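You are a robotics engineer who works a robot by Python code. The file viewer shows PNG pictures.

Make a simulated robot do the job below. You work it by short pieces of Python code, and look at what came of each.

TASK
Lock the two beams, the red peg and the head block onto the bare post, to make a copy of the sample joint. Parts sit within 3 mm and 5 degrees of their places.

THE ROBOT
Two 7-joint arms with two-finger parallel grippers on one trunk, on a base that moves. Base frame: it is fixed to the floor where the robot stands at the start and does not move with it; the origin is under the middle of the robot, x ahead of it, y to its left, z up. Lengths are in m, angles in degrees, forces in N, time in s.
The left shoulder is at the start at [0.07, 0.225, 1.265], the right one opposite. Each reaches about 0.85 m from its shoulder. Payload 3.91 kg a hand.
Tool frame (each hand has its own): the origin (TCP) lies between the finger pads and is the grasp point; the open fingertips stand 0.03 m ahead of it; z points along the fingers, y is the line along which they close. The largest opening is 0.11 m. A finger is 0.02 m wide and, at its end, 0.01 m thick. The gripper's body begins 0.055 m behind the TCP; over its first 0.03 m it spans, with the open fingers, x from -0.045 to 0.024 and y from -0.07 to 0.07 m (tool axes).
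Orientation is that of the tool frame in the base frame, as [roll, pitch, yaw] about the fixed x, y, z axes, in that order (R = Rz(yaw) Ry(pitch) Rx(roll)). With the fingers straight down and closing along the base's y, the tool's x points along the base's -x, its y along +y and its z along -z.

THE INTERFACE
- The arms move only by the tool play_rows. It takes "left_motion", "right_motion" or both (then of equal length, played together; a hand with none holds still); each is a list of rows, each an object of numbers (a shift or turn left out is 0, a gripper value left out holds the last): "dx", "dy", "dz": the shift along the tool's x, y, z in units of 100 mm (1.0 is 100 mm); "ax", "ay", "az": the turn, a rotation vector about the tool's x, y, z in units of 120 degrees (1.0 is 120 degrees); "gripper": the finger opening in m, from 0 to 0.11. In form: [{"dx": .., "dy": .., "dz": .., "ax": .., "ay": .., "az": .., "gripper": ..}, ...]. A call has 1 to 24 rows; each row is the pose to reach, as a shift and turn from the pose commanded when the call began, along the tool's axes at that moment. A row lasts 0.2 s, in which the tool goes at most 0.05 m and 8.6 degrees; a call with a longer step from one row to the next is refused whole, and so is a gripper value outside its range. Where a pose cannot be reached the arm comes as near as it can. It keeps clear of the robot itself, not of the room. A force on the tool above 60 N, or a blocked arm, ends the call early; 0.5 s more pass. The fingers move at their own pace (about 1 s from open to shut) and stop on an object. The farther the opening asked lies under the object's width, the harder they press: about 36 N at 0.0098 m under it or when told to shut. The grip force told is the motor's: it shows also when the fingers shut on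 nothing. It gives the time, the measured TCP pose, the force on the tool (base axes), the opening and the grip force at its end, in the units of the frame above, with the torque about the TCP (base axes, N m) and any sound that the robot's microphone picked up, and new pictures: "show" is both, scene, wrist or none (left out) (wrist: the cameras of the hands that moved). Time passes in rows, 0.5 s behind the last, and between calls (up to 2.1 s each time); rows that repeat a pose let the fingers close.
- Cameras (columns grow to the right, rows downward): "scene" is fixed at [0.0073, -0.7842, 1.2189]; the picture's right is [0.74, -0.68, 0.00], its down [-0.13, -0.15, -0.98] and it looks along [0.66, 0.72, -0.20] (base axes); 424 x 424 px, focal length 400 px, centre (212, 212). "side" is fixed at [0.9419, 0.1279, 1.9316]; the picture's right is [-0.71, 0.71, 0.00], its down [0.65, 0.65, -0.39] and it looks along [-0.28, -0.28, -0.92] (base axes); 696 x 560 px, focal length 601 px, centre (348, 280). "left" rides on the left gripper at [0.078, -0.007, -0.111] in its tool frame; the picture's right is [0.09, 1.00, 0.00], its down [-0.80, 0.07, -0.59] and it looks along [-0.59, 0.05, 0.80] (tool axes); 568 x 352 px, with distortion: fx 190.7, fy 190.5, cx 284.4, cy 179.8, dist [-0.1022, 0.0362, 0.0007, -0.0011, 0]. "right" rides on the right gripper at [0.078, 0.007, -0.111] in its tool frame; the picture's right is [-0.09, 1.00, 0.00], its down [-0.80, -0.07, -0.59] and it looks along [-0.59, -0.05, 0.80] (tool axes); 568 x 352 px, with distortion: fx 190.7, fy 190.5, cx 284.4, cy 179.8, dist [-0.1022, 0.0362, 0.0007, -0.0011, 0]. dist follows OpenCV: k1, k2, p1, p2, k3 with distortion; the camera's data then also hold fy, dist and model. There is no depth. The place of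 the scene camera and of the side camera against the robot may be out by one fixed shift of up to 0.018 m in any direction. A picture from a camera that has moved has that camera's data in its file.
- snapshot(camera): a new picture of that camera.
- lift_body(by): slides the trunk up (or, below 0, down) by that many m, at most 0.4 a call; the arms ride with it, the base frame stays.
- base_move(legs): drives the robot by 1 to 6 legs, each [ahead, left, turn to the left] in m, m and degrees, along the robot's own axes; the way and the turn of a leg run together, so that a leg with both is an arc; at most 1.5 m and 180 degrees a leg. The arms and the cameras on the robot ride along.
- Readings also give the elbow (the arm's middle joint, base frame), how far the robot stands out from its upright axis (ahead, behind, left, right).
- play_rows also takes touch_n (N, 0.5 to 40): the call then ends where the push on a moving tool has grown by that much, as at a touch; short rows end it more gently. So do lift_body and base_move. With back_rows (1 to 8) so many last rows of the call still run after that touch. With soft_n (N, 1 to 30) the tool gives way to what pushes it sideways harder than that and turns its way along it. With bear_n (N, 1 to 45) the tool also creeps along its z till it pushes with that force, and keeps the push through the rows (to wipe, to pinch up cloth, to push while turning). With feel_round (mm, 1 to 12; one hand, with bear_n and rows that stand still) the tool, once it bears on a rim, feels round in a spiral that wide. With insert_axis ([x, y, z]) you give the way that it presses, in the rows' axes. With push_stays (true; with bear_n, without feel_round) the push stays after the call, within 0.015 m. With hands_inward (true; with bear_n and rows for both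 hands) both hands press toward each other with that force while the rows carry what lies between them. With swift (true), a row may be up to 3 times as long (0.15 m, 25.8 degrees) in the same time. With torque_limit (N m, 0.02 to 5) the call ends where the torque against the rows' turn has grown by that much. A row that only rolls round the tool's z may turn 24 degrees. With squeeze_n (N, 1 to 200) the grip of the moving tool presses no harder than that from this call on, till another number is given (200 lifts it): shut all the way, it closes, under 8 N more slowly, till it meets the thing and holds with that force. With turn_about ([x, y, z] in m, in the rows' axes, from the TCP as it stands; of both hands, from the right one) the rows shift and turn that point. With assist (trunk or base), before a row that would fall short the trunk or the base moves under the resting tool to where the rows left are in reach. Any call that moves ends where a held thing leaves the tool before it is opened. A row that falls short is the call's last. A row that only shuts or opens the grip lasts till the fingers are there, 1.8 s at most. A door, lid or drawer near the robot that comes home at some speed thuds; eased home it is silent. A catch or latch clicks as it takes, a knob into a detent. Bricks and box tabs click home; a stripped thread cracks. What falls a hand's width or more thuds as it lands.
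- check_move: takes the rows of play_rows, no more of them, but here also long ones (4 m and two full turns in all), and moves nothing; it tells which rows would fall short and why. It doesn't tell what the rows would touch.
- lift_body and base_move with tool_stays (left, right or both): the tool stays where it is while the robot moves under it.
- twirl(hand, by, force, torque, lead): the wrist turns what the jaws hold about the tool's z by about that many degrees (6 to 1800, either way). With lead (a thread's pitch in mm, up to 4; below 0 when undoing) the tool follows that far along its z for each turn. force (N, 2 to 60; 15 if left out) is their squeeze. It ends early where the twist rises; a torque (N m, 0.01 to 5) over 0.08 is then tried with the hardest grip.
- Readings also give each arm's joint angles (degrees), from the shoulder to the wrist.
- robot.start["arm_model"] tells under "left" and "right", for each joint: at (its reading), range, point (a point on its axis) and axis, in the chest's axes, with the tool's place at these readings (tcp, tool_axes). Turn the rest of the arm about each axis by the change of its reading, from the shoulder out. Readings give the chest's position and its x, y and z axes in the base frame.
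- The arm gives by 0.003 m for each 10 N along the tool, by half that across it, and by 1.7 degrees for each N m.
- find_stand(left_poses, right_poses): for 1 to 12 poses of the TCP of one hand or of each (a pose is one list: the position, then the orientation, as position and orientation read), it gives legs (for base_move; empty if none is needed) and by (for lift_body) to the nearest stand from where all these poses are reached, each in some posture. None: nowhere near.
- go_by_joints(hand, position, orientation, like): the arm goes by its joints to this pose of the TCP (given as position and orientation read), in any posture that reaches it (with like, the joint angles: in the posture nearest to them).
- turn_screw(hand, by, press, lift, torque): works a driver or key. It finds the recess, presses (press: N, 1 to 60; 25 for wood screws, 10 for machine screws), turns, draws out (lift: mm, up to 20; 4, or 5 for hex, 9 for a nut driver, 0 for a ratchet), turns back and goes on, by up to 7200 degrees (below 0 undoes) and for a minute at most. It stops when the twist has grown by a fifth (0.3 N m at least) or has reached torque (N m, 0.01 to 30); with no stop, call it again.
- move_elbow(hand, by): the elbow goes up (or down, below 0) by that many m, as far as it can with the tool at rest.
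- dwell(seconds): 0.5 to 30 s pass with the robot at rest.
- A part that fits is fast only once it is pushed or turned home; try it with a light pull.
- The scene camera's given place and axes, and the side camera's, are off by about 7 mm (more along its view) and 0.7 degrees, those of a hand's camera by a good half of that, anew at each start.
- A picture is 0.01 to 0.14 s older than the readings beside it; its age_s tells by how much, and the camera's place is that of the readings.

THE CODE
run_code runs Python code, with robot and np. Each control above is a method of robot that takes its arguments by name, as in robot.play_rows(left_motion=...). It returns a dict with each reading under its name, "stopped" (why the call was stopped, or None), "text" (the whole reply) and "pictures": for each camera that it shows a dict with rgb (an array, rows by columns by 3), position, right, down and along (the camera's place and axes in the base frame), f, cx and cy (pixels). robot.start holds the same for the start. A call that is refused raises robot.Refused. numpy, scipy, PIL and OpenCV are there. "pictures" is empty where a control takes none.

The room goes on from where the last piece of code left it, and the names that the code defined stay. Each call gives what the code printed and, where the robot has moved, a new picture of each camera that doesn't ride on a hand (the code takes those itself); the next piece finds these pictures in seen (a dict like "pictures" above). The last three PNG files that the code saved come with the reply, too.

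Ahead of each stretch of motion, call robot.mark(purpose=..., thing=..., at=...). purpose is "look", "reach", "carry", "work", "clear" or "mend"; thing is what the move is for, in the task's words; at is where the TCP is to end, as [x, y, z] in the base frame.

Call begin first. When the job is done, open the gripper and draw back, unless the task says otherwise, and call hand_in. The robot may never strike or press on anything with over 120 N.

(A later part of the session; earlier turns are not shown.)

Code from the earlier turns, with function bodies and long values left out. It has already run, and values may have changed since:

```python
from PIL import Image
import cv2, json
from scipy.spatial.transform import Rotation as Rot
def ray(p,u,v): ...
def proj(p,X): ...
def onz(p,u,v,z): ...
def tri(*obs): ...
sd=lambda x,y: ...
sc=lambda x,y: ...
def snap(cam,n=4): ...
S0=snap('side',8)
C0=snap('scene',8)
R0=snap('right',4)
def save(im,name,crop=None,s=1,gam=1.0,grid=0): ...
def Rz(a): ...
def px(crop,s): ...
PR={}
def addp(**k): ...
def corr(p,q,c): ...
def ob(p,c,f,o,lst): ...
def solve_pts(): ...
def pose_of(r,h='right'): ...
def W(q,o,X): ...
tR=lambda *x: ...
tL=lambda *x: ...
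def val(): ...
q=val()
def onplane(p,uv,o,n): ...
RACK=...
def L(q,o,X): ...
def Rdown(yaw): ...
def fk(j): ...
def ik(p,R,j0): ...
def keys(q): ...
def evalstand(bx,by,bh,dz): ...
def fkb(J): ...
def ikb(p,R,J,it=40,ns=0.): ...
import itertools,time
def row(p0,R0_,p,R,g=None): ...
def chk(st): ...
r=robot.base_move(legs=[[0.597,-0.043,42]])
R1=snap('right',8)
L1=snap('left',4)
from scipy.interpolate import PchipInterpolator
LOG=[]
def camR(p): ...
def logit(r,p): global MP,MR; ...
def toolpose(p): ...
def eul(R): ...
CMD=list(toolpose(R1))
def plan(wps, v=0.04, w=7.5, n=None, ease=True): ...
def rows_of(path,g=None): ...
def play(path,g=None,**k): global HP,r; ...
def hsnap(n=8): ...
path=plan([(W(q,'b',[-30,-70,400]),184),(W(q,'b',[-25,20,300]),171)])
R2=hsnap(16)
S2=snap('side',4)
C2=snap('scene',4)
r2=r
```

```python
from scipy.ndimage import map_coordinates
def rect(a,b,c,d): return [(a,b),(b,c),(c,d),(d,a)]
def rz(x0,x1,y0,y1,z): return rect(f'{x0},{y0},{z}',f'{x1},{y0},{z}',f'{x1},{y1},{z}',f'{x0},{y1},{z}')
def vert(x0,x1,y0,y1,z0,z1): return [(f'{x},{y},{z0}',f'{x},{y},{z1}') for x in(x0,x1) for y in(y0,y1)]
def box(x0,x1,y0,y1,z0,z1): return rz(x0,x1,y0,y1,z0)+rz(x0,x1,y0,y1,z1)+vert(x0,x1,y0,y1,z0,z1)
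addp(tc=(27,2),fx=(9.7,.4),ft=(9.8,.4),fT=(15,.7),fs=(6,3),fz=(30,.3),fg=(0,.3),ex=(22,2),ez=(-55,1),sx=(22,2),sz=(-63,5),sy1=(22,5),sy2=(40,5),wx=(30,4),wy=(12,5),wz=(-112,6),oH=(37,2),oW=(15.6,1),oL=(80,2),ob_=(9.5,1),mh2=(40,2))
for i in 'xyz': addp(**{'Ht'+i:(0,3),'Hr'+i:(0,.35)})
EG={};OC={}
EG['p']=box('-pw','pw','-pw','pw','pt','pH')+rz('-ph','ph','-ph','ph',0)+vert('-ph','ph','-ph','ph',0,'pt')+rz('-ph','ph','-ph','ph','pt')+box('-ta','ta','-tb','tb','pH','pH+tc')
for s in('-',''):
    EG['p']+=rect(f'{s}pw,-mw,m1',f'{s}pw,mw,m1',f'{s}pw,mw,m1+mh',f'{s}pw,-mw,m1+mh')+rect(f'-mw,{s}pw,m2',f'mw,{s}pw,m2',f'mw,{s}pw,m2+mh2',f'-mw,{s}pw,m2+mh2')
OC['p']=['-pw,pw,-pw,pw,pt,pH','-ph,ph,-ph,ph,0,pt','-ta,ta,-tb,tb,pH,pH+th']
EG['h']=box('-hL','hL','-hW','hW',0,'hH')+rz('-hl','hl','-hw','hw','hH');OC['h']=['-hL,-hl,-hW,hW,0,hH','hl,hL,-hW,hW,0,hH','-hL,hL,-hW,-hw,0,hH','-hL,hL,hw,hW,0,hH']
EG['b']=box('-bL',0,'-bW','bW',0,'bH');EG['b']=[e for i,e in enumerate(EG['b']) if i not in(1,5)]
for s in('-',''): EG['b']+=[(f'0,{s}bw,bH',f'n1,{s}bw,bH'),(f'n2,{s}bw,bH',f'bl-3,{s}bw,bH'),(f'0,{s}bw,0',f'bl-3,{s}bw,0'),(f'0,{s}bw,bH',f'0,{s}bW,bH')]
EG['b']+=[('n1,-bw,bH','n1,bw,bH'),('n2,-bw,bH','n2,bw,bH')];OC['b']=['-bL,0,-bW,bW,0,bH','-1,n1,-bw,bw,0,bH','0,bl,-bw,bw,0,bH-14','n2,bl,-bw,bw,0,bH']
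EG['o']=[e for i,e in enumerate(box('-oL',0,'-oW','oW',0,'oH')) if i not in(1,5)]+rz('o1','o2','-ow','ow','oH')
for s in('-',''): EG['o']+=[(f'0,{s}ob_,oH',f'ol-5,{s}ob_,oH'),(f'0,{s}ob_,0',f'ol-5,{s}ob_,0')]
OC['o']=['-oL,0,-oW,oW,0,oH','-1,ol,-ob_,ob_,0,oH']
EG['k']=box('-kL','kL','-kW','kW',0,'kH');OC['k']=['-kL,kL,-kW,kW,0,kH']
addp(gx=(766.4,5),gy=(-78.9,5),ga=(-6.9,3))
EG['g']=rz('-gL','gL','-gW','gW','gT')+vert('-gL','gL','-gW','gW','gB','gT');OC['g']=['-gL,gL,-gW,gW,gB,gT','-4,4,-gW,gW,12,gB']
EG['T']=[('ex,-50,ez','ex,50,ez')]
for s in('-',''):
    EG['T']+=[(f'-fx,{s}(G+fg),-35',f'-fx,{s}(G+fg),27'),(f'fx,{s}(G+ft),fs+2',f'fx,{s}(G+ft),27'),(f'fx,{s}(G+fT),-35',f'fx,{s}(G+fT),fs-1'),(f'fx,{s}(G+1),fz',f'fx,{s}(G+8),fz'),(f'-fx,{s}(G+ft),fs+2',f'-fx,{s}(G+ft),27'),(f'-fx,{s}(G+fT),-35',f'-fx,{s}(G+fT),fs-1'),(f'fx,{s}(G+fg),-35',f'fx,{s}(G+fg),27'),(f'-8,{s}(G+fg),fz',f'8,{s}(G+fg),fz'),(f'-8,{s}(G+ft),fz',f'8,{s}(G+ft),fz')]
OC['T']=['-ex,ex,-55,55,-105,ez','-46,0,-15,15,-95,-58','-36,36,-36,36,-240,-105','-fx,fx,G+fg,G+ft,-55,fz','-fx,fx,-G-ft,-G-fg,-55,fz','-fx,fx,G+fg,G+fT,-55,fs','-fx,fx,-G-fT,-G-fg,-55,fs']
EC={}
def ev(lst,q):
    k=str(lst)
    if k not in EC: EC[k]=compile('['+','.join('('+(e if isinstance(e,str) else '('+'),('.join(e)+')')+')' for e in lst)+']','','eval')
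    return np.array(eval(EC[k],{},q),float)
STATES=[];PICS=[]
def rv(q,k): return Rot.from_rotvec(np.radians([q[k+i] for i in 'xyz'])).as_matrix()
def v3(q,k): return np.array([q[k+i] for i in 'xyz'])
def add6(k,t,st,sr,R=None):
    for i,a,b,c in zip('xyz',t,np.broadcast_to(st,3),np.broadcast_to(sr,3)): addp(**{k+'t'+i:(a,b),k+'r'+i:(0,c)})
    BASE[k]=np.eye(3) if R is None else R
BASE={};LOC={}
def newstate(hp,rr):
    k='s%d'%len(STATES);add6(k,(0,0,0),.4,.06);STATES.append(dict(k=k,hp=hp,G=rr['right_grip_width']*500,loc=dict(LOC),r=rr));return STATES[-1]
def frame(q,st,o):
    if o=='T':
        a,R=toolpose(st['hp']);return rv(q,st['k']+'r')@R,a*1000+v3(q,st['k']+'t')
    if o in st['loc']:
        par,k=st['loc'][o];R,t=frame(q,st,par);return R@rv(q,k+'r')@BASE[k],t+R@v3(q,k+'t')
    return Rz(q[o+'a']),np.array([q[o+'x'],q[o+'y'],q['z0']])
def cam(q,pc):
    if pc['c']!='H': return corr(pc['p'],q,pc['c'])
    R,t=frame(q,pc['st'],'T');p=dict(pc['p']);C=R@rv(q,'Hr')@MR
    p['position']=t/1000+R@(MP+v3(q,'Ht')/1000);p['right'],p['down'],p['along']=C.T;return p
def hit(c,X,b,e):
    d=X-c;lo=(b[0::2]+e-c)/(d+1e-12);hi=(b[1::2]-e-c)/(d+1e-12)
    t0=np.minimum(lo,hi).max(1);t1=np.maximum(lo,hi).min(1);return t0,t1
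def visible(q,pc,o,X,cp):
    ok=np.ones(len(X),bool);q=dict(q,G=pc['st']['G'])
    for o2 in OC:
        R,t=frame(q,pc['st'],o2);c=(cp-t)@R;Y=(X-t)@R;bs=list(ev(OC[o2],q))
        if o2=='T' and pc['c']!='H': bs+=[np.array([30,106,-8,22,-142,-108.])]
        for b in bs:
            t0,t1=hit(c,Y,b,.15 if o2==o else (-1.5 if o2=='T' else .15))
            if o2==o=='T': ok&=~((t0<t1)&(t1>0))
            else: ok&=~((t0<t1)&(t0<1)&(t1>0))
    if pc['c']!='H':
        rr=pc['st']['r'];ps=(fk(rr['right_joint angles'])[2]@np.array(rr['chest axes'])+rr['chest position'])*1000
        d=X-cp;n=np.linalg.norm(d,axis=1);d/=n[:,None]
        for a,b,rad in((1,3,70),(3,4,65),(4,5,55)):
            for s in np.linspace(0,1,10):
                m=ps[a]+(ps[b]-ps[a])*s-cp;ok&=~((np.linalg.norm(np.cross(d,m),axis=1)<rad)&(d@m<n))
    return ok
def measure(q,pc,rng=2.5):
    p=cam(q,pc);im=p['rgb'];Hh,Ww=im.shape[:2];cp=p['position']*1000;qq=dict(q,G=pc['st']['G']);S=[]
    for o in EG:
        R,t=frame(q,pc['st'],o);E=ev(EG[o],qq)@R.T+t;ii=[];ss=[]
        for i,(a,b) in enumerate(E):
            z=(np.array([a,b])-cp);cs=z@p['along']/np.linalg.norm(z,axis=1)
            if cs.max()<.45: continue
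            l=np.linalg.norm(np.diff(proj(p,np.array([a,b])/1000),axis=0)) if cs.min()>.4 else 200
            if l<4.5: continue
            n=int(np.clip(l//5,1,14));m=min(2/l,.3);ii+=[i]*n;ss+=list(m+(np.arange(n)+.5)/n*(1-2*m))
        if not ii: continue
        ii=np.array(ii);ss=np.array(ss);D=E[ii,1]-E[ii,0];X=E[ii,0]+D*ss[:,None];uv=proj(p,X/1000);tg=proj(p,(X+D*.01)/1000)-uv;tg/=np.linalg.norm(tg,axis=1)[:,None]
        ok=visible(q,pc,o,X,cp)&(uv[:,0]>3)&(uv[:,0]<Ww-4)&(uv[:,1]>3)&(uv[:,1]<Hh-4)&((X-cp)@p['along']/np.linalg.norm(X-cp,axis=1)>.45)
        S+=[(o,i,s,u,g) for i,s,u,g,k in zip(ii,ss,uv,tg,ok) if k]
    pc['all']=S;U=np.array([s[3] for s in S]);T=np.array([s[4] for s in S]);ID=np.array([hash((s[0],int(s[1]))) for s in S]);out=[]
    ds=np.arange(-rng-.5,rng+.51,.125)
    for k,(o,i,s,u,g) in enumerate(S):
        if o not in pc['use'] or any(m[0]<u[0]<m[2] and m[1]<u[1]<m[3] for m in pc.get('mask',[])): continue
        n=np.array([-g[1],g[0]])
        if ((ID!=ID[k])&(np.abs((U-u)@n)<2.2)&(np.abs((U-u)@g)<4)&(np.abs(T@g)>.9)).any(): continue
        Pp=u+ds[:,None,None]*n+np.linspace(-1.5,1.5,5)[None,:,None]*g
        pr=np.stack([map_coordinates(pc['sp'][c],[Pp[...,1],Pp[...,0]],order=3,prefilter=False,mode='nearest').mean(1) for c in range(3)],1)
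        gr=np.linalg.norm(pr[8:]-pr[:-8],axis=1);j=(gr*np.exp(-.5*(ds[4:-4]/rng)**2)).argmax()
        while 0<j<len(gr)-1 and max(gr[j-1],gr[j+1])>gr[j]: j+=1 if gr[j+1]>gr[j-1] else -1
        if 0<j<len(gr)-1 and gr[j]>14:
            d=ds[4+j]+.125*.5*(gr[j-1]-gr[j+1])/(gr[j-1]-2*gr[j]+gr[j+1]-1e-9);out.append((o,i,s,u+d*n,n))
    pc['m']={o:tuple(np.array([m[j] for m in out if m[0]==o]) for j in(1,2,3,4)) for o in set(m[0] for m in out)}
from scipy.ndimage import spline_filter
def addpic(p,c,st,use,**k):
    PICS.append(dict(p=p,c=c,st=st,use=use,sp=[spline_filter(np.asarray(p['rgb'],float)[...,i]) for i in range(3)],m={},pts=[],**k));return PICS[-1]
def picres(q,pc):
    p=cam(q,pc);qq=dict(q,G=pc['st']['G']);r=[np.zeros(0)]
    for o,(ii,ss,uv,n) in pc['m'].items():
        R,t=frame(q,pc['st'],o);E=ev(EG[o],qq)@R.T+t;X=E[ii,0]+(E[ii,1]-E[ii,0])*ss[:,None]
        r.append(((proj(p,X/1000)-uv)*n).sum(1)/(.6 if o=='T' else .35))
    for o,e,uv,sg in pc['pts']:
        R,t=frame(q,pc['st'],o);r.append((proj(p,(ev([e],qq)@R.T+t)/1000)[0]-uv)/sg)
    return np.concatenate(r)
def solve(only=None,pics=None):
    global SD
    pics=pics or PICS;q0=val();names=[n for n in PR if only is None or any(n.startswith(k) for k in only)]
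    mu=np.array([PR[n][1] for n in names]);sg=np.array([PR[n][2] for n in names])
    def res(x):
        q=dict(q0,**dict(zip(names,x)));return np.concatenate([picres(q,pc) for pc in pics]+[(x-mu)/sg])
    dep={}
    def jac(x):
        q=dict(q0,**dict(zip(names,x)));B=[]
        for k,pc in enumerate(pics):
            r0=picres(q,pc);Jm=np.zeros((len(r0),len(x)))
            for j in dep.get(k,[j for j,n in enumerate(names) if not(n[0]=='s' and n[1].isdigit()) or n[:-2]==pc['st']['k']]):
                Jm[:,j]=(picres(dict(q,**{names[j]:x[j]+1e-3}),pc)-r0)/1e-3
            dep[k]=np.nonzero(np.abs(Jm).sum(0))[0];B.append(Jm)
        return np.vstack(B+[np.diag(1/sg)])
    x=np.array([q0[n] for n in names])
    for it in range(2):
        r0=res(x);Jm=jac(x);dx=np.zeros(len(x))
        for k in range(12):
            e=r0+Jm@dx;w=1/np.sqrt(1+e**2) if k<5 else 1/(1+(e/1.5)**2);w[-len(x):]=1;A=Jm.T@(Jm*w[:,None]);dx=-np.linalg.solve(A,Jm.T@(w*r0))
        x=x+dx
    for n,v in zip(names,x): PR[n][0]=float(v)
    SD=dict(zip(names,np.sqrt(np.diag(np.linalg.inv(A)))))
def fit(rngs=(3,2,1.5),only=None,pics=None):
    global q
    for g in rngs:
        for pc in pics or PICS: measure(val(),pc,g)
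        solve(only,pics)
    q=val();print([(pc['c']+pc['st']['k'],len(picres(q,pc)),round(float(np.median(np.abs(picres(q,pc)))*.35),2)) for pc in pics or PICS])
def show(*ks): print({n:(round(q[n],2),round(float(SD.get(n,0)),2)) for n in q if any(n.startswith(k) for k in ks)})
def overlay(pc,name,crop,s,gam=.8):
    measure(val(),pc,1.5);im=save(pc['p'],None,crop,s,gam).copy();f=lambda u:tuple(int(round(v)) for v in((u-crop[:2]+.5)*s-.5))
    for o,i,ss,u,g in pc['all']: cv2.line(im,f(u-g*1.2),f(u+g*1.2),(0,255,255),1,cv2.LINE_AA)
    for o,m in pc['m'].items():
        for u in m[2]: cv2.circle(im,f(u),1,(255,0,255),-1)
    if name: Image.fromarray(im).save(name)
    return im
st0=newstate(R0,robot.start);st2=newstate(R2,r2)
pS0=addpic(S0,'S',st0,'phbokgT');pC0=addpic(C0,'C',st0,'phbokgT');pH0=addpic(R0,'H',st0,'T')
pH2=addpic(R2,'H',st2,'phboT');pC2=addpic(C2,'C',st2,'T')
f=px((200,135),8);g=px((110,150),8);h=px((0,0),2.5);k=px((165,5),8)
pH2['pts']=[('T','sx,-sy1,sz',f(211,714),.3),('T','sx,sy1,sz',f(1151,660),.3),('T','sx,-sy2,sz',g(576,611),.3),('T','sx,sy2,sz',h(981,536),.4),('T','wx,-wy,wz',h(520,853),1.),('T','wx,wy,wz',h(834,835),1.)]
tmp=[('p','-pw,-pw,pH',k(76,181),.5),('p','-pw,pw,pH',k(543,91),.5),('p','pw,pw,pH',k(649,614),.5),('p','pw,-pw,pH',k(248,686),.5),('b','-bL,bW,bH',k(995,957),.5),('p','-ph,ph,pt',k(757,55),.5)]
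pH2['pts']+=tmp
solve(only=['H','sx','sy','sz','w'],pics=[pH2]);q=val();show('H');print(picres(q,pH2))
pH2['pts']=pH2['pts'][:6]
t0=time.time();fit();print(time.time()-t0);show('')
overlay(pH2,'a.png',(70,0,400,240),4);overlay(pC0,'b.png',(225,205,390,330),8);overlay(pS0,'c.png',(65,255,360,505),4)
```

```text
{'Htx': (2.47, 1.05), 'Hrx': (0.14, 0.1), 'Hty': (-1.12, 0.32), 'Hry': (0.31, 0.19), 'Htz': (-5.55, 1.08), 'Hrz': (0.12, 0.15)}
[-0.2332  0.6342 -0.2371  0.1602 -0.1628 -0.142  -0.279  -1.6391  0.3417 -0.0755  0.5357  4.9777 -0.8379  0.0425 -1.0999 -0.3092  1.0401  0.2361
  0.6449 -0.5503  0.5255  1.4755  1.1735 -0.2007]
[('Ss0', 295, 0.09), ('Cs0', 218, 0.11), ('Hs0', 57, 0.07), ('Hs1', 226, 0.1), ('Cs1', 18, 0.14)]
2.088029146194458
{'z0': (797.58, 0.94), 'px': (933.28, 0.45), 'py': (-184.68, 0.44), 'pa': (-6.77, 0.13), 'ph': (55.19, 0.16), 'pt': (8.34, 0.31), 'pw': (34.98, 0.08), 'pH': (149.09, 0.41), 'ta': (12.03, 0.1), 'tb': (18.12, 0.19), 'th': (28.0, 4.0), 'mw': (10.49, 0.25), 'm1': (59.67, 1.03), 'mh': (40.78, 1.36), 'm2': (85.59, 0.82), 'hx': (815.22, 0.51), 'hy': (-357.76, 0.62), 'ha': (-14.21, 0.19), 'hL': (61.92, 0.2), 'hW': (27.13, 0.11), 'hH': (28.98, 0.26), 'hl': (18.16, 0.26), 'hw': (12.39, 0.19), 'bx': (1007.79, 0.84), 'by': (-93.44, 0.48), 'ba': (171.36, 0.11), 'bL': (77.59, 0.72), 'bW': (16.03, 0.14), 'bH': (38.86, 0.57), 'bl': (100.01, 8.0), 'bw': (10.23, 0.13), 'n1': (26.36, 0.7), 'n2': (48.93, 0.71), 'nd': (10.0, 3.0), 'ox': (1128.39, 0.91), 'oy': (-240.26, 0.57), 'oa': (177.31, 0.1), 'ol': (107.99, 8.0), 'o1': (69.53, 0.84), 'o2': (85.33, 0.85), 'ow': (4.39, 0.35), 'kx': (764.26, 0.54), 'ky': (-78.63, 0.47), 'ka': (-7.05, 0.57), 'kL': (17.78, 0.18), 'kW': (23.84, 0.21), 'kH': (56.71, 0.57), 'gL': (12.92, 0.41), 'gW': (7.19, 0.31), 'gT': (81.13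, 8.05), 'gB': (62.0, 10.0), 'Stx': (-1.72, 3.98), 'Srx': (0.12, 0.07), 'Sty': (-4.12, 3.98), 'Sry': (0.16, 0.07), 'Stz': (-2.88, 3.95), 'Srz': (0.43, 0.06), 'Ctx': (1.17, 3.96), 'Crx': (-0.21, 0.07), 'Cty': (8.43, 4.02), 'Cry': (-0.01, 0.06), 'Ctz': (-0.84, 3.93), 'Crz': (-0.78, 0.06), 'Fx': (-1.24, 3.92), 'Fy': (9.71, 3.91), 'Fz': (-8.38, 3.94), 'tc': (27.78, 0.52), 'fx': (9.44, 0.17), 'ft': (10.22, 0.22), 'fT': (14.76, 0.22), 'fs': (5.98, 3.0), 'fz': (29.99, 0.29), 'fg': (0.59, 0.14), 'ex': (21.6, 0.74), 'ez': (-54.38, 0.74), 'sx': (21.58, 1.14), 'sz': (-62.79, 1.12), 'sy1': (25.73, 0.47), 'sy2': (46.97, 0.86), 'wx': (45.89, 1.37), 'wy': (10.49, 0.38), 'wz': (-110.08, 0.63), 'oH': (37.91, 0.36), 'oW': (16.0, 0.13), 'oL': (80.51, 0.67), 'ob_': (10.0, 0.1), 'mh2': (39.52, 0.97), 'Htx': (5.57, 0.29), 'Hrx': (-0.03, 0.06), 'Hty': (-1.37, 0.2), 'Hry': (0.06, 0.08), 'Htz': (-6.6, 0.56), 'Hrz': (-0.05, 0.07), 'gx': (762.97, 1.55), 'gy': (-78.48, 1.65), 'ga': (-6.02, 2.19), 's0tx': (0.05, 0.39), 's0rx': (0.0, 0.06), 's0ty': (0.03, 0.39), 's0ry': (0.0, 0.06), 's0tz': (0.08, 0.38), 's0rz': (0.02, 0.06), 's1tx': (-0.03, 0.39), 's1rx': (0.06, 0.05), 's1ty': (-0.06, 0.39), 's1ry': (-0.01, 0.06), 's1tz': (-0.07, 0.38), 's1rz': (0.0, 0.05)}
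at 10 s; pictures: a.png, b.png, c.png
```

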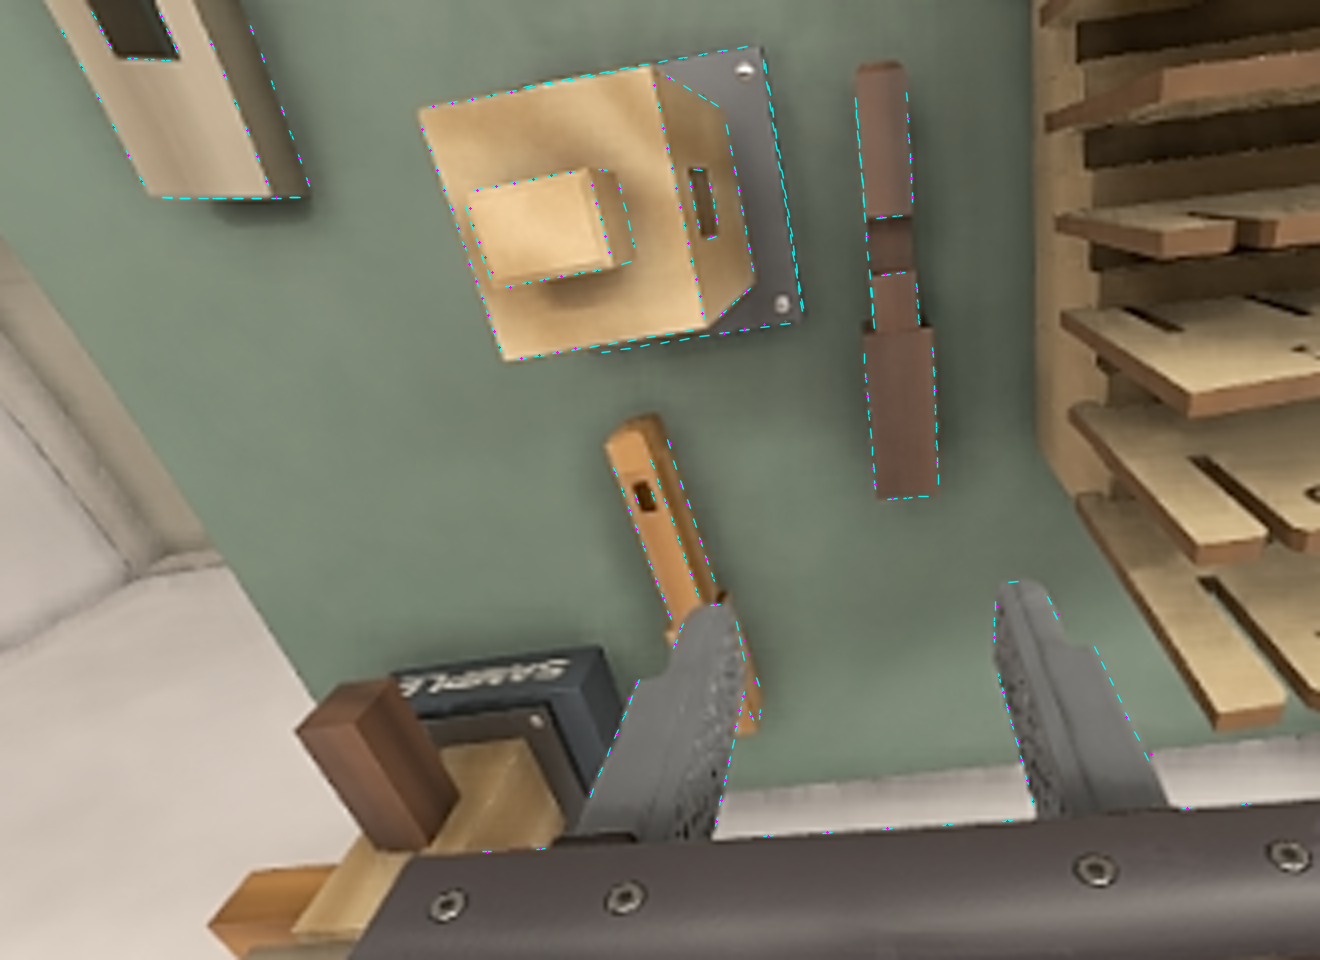

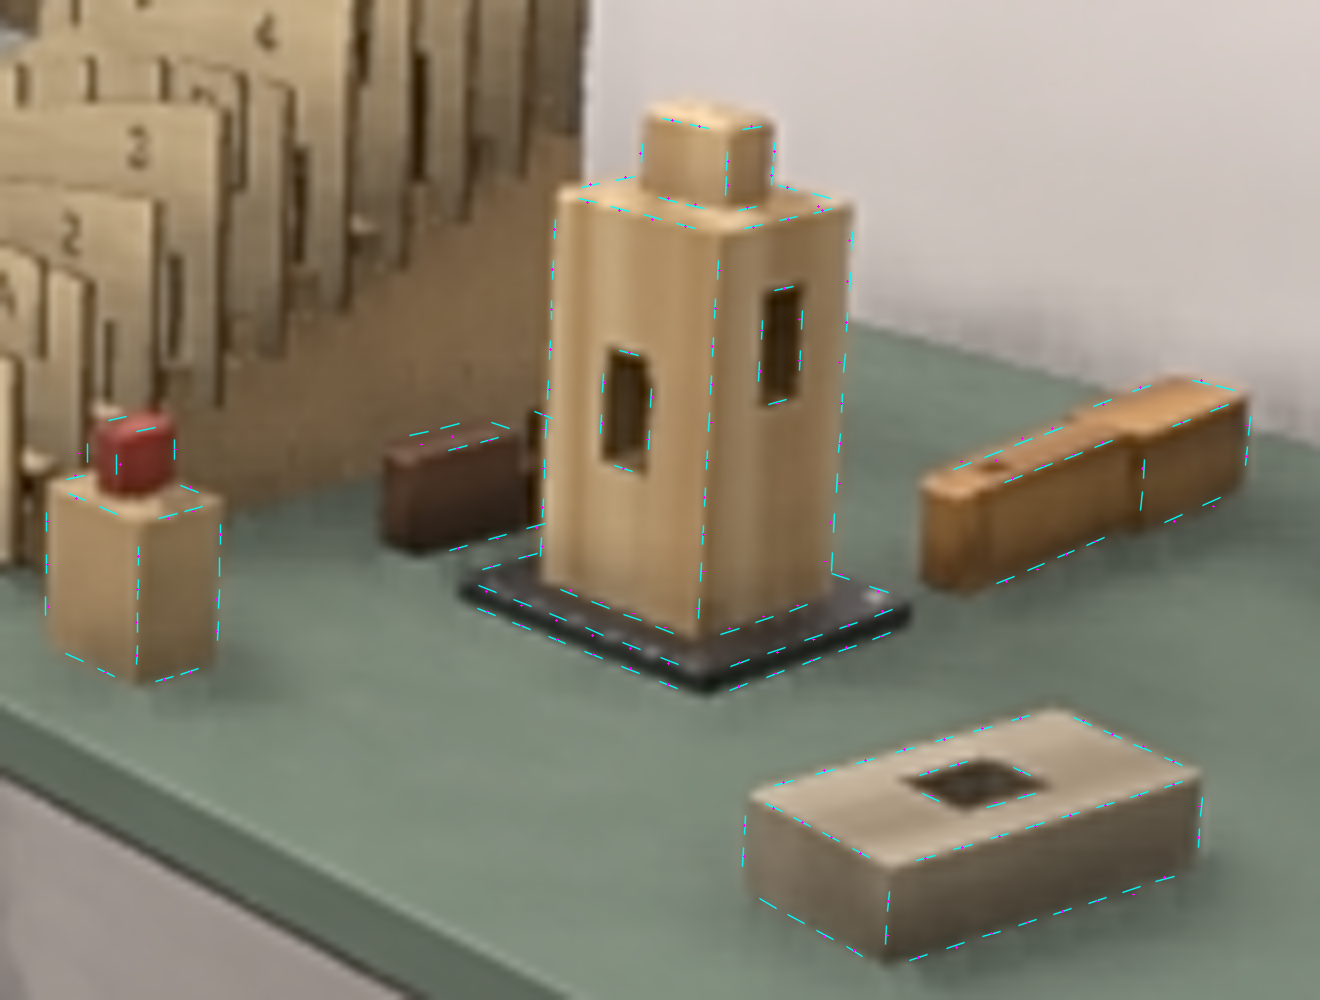

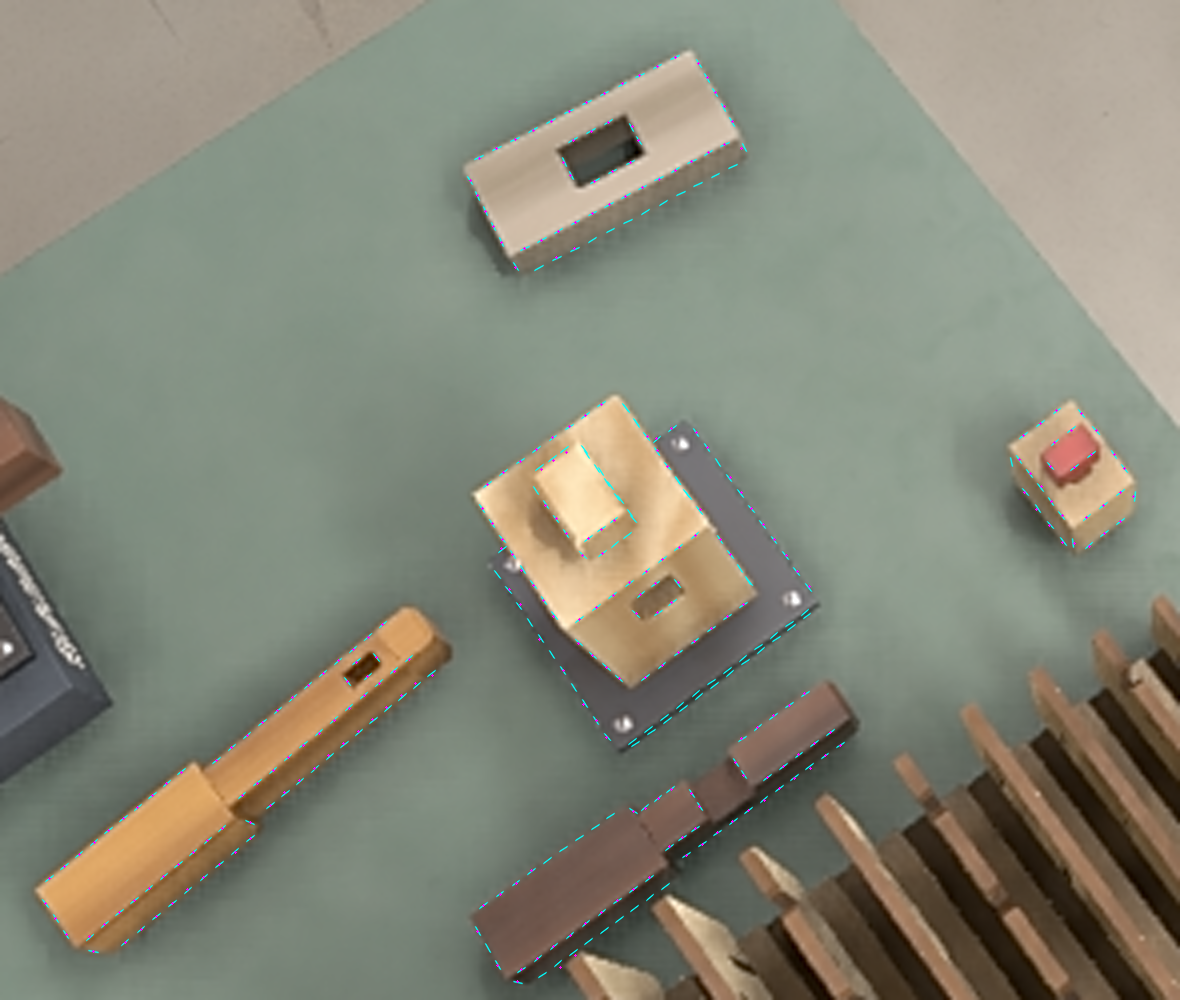

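```python
k=px((165,5),8);f=px((170,400),8)
pH2['pts']+=[('b','0,bW,bH',k(964,628),.4),('b','0,-bW,bH',k(1107,614),.4),('b','bl,0,bH-3',k(998,82),.5)]
pS0['pts']+=[('b','0,bW,bH',f(418,450),.4),('b','0,-bW,bH',f(496,570),.4),('b','bl,0,bH-3',f(850,234),.5),('o','ol,0,oH-1',px((65,395),8)(849,118),.5)]
f=px((222-45,246),12);pC0['pts']+=[('g','-gL,-gW,gT',f(760,168),.7),('g','gL,-gW,gT',f(840,138),.5),('g','-gL,gW,gT',f(718,150),.5)]
PR['bL'][1:]=80,.5;PR['oL'][1:]=80,.5
fit((2,1.5));show('b','n','z0','ol','g')
cH,cS,cC=cam(q,pH2),cam(q,pS0),cam(q,pC0);f=px((170,400),8)
for a,b,c in [((931,447),(126,862),(497,30)),((919,343),(318,744),(462,68)),((917,246),(494,631),(424,97))]:
    X,e=tri((cH,*h(*a)),(cS,*f(*b)),(cC,*sc(*c)[1:]));print('top',L(q,'b',X).round(1),e)
for a,b in [((850,309),(305,897)),((845,253),(470,792)),((839,194),(613,688))]:
    X,e=tri((cH,*h(*a)),(cS,*f(*b)));print('low',L(q,'b',X).round(1),e)
print('rack base',L(q,'b',onz(cH,*h(823,275),q['z0']/1000)),L(q,'b',onz(cH,*h(821,100),q['z0']/1000)))
a=save(C2,None,(275,60,350,190),7,.55);b=save(S2,None,(35,365,225,495),7,.55);Image.fromarray(np.hstack([a,b])).save('a.png')
```

```text
[('Ss0', 301, 0.09), ('Cs0', 225, 0.12), ('Hs0', 57, 0.07), ('Hs1', 233, 0.11), ('Cs1', 18, 0.13)]
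{'z0': (797.7, 0.92), 'bx': (1005.44, 0.61), 'by': (-93.07, 0.47), 'ba': (171.36, 0.11), 'bL': (79.92, 0.34), 'bW': (16.04, 0.13), 'bH': (38.97, 0.56), 'bl': (100.96, 0.63), 'bw': (10.22, 0.12), 'n1': (24.06, 0.41), 'n2': (46.61, 0.41), 'nd': (10.0, 3.0), 'ol': (111.2, 0.98), 'gL': (11.91, 0.6), 'gW': (7.1, 0.3), 'gT': (80.43, 0.96), 'gB': (61.99, 10.0), 'gx': (763.95, 0.78), 'gy': (-78.72, 0.52), 'ga': (-6.46, 2.27)}
top [-53.4 -61.8 273.8] [0.0008, 0.0015, 0.0009]
top [-21.1 -60.2 251.7] [0.0003, 0.0017, 0.0016]
top [ 11.3 -59.8 236.5] [0.0003, 0.0014, 0.0017]
low [-51.7 -63.7 132.4] [0.0012, 0.0012]
low [-19.4 -63.  117.5] [0.0005, 0.0005]
low [ 12.5 -61.  103.5] [0.0005, 0.0005]
rack base [-67.6967 -73.9044   0.    ] [ 62.6906 -69.3324   0.    ]
at 10 s; pictures: a.png
```

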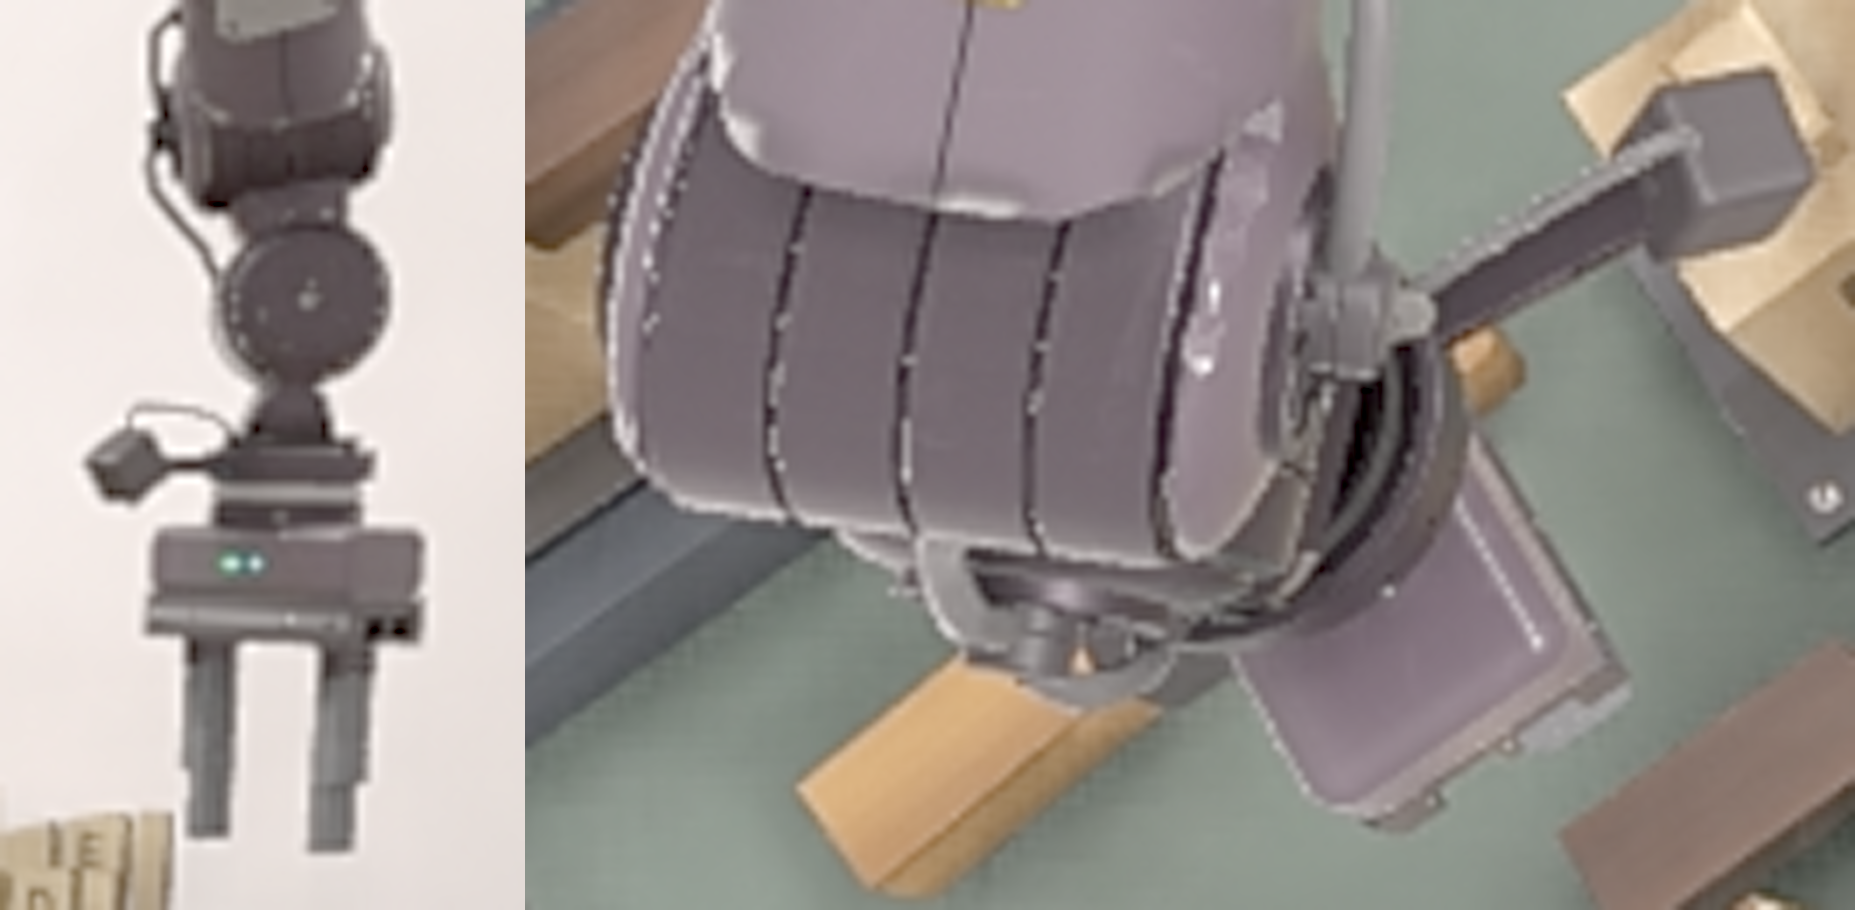

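```python
Rt,tt=frame(q,st2,'T')
for a in[(1010,499),(434,533)]: print(Rt.T@(onplane(cH,h(*a),(tt+Rt@[q['ex'],0,0])/1000,Rt[:,0])*1000-tt))
CMD[:]=toolpose(R2)
path=plan([(W(q,'b',[-38,15,200]),q['ba']),(W(q,'b',[-40,10,105]),q['ba'])],v=.03)
print(robot.check_move(right_motion=rows_of(path+[(W(q,'b',[-40,4,37]),Rdown(q['ba']))]))['text'])
play(path,.056)
def look(useH='phbokgT',useC='T',useS='',n=8):
    hp=hsnap(n);st=newstate(hp,r);out=[addpic(hp,'H',st,useH)]
    out.append(addpic(snap('scene',3),'C',st,useC) if useC else None)
    out.append(addpic(snap('side',3),'S',st,useS) if useS else None)
    return out
pH3,pC3,_=look('pbT','T')
fit();show('b','z0','p','H','m','s2')
overlay(pH3,'a.png',(0,0,568,260),3)
```

```text
[ 21.6425  56.3176 -54.7514]
[ 21.6425 -55.2362 -54.1367]
every row is in reach
rows 8 stop None | err mm [ 0.1 -0.8  0.8] deg [-0.25 -0.1   0.04]
time: 12.3
right_position: [1.0442, -0.1088, 0.9033]
right_orientation: [-179.8, 0.1, 171.4]
right_ft_force: [0.1, 0.3, 0.3]
right_ft_torque: [-0.03, 0.02, 0.01]
right_grip_width: 0.0558
right_grasp_force: 0.1
right_joint angles: [40.6, 102.2, -104.1, 103.7, -26.6, -3.3, 139.1]
right_elbow: [0.9411, -0.1881, 1.4252]
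right joints allow a turn about the tool's z of: [30.0, -310.0]
chest position: [0.566, 0.1719, 1.3943]
[('Ss0', 302, 0.1), ('Cs0', 226, 0.13), ('Hs0', 57, 0.07), ('Hs1', 239, 0.11), ('Cs1', 18, 0.12), ('Hs2', 126, 0.14), ('Cs2', 4, 0.14)]
{'z0': (798.27, 0.73), 'px': (933.59, 0.34), 'py': (-184.73, 0.33), 'pa': (-6.8, 0.09), 'ph': (55.02, 0.13), 'pt': (8.57, 0.3), 'pw': (34.9, 0.07), 'pH': (149.19, 0.37), 'mw': (10.77, 0.06), 'm1': (59.62, 1.02), 'mh': (40.74, 1.36), 'm2': (85.22, 0.37), 'bx': (1005.83, 0.49), 'by': (-93.36, 0.33), 'ba': (171.24, 0.1), 'bL': (79.89, 0.34), 'bW': (16.02, 0.13), 'bH': (38.87, 0.55), 'bl': (100.84, 0.62), 'bw': (10.01, 0.08), 'mh2': (37.96, 0.21), 'Htx': (5.52, 0.24), 'Hrx': (-0.03, 0.05), 'Hty': (-0.93, 0.18), 'Hry': (-0.03, 0.06), 'Htz': (-6.32, 0.51), 'Hrz': (-0.01, 0.06), 's2tx': (0.0, 0.29), 's2rx': (0.03, 0.05), 's2ty': (0.59, 0.3), 's2ry': (-0.04, 0.05), 's2tz': (-0.35, 0.33), 's2rz': (-0.03, 0.05)}
at 13 s; pictures: scene, side, a.png
```

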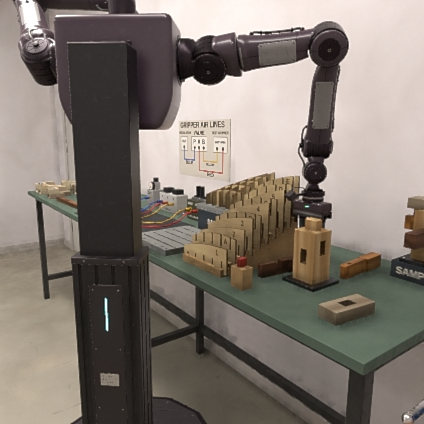

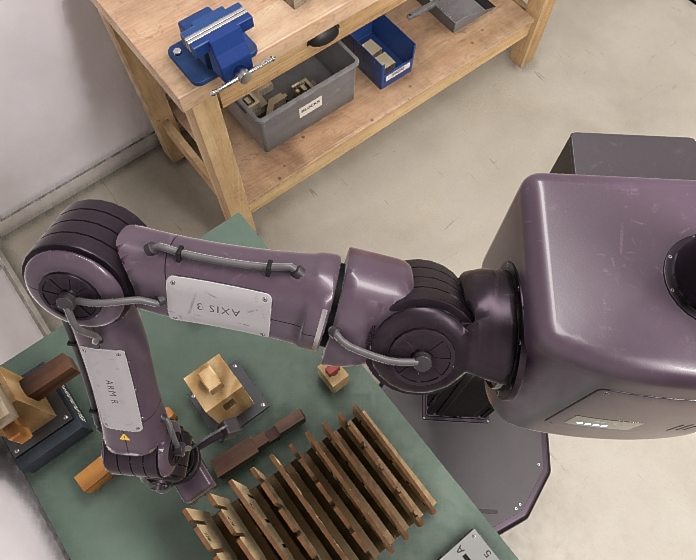

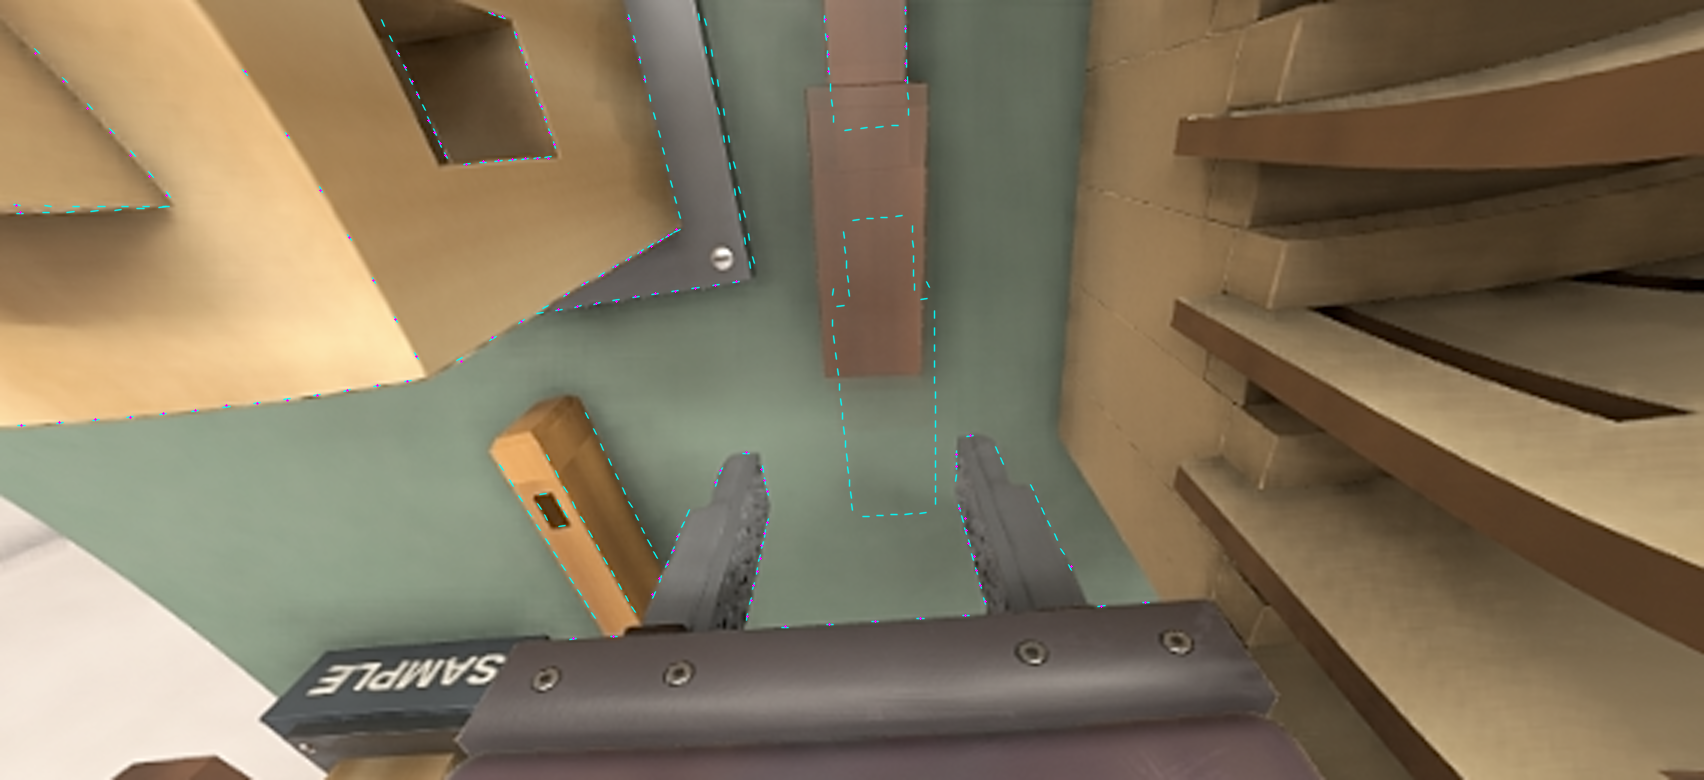

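```python
def frame(q,st,o):
    if o=='T':
        a,R=toolpose(st['hp']);return rv(q,st['k']+'r')@R,a*1000+v3(q,st['k']+'t')
    if o in st['loc']:
        par,k=st['loc'][o]
        if par is not None:
            R,t=frame(q,st,par);return R@rv(q,k+'r')@BASE[k],t+R@v3(q,k+'t')
        o=k
    return Rz(q[o+'a']),np.array([q[o+'x'],q[o+'y'],q['z0']])
f=px((0,0),3);c=cam(q,pH3);zt=(q['z0']+38)/1000
A=(onz(c,*f(807,88),zt)+onz(c,*f(927,84),zt))/2;B=(onz(c,*f(825,377),zt)+onz(c,*f(921,374),zt))/2
print(A,B,np.linalg.norm(A-B))
addp(Bx=(A[0]*1000,20),By=(A[1]*1000,20),Ba=(np.degrees(np.arctan2(*(A-B)[1::-1])),10))
LOC['b']=(None,'B');pH3['st']['loc']=dict(LOC);pH3['use']='pboT';pC3['use']='pbT'
pS3=addpic(snap('side',4),'S',pH3['st'],'pb')
# finer edge samples for edges near the hand camera
fit();show('B','b','z0','p','H','m','s2')
print('rack in B',L(q,'B',RACK[:6]).round(1));print('post in B',L(q,'B',W(q,'p',[[35,35,149],[-35,35,149],[12,18,179]])).round(1));print('TCP in B',L(q,'B',CMD[0]))
overlay(pS3,'a.png',(65,255,440,560),3)
d=np.abs(pC3['p']['rgb']-C0['rgb']).max(2);save(np.dstack([d*4]*3),'b.png',(124,150,424,350),4)
hp=hsnap(8);print('beam still since?',np.abs(hp['rgb']-pH3['p']['rgb'])[:130,260:320].mean())
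```

```text
[ 0.9505 -0.0852  0.8363] [ 1.0288 -0.1013  0.8363] 0.07991929475592881
[('Ss0', 304, 0.11), ('Cs0', 224, 0.12), ('Hs0', 57, 0.08), ('Hs1', 230, 0.12), ('Cs1', 18, 0.1), ('Hs2', 204, 0.12), ('Cs2', 102, 0.15), ('Ss2', 99, 0.13)]
{'z0': (798.57, 0.71), 'px': (933.55, 0.33), 'py': (-184.54, 0.32), 'pa': (-6.8, 0.09), 'ph': (54.81, 0.12), 'pt': (8.7, 0.23), 'pw': (34.9, 0.06), 'pH': (149.28, 0.3), 'mw': (10.75, 0.06), 'm1': (59.69, 0.74), 'mh': (40.72, 0.99), 'm2': (85.38, 0.31), 'bx': (1005.54, 0.43), 'by': (-93.11, 0.32), 'ba': (171.28, 0.1), 'bL': (79.9, 0.23), 'bW': (15.74, 0.06), 'bH': (38.94, 0.38), 'bl': (100.63, 0.58), 'bw': (10.03, 0.07), 'mh2': (37.93, 0.21), 'Htx': (5.43, 0.24), 'Hrx': (-0.06, 0.05), 'Hty': (-1.0, 0.17), 'Hry': (0.02, 0.05), 'Htz': (-6.48, 0.5), 'Hrz': (-0.01, 0.06), 's2tx': (-0.04, 0.29), 's2rx': (0.04, 0.05), 's2ty': (0.62, 0.3), 's2ry': (-0.02, 0.05), 's2tz': (-0.41, 0.33), 's2rz': (-0.02, 0.05), 'Bx': (950.25, 0.38), 'By': (-85.24, 0.3), 'Ba': (168.35, 0.1)}
rack in B [[-109.1  -67.6  272.7]
 [ -76.7  -65.6  250.8]
 [ -44.2  -62.1  235.7]
 [ -12.1  -60.4  208.3]
 [  18.6  -58.   199.3]
 [  50.8  -55.5  165.3]]
post in B [[-35.6  62.8 149. ]
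 [ 34.1  68.7 149. ]
 [-14.1  81.7 179. ]]
TCP in B [-96.1071   4.408  104.1307]
beam still since? 4.225379273504274
at 13 s; pictures: a.png, b.png
```

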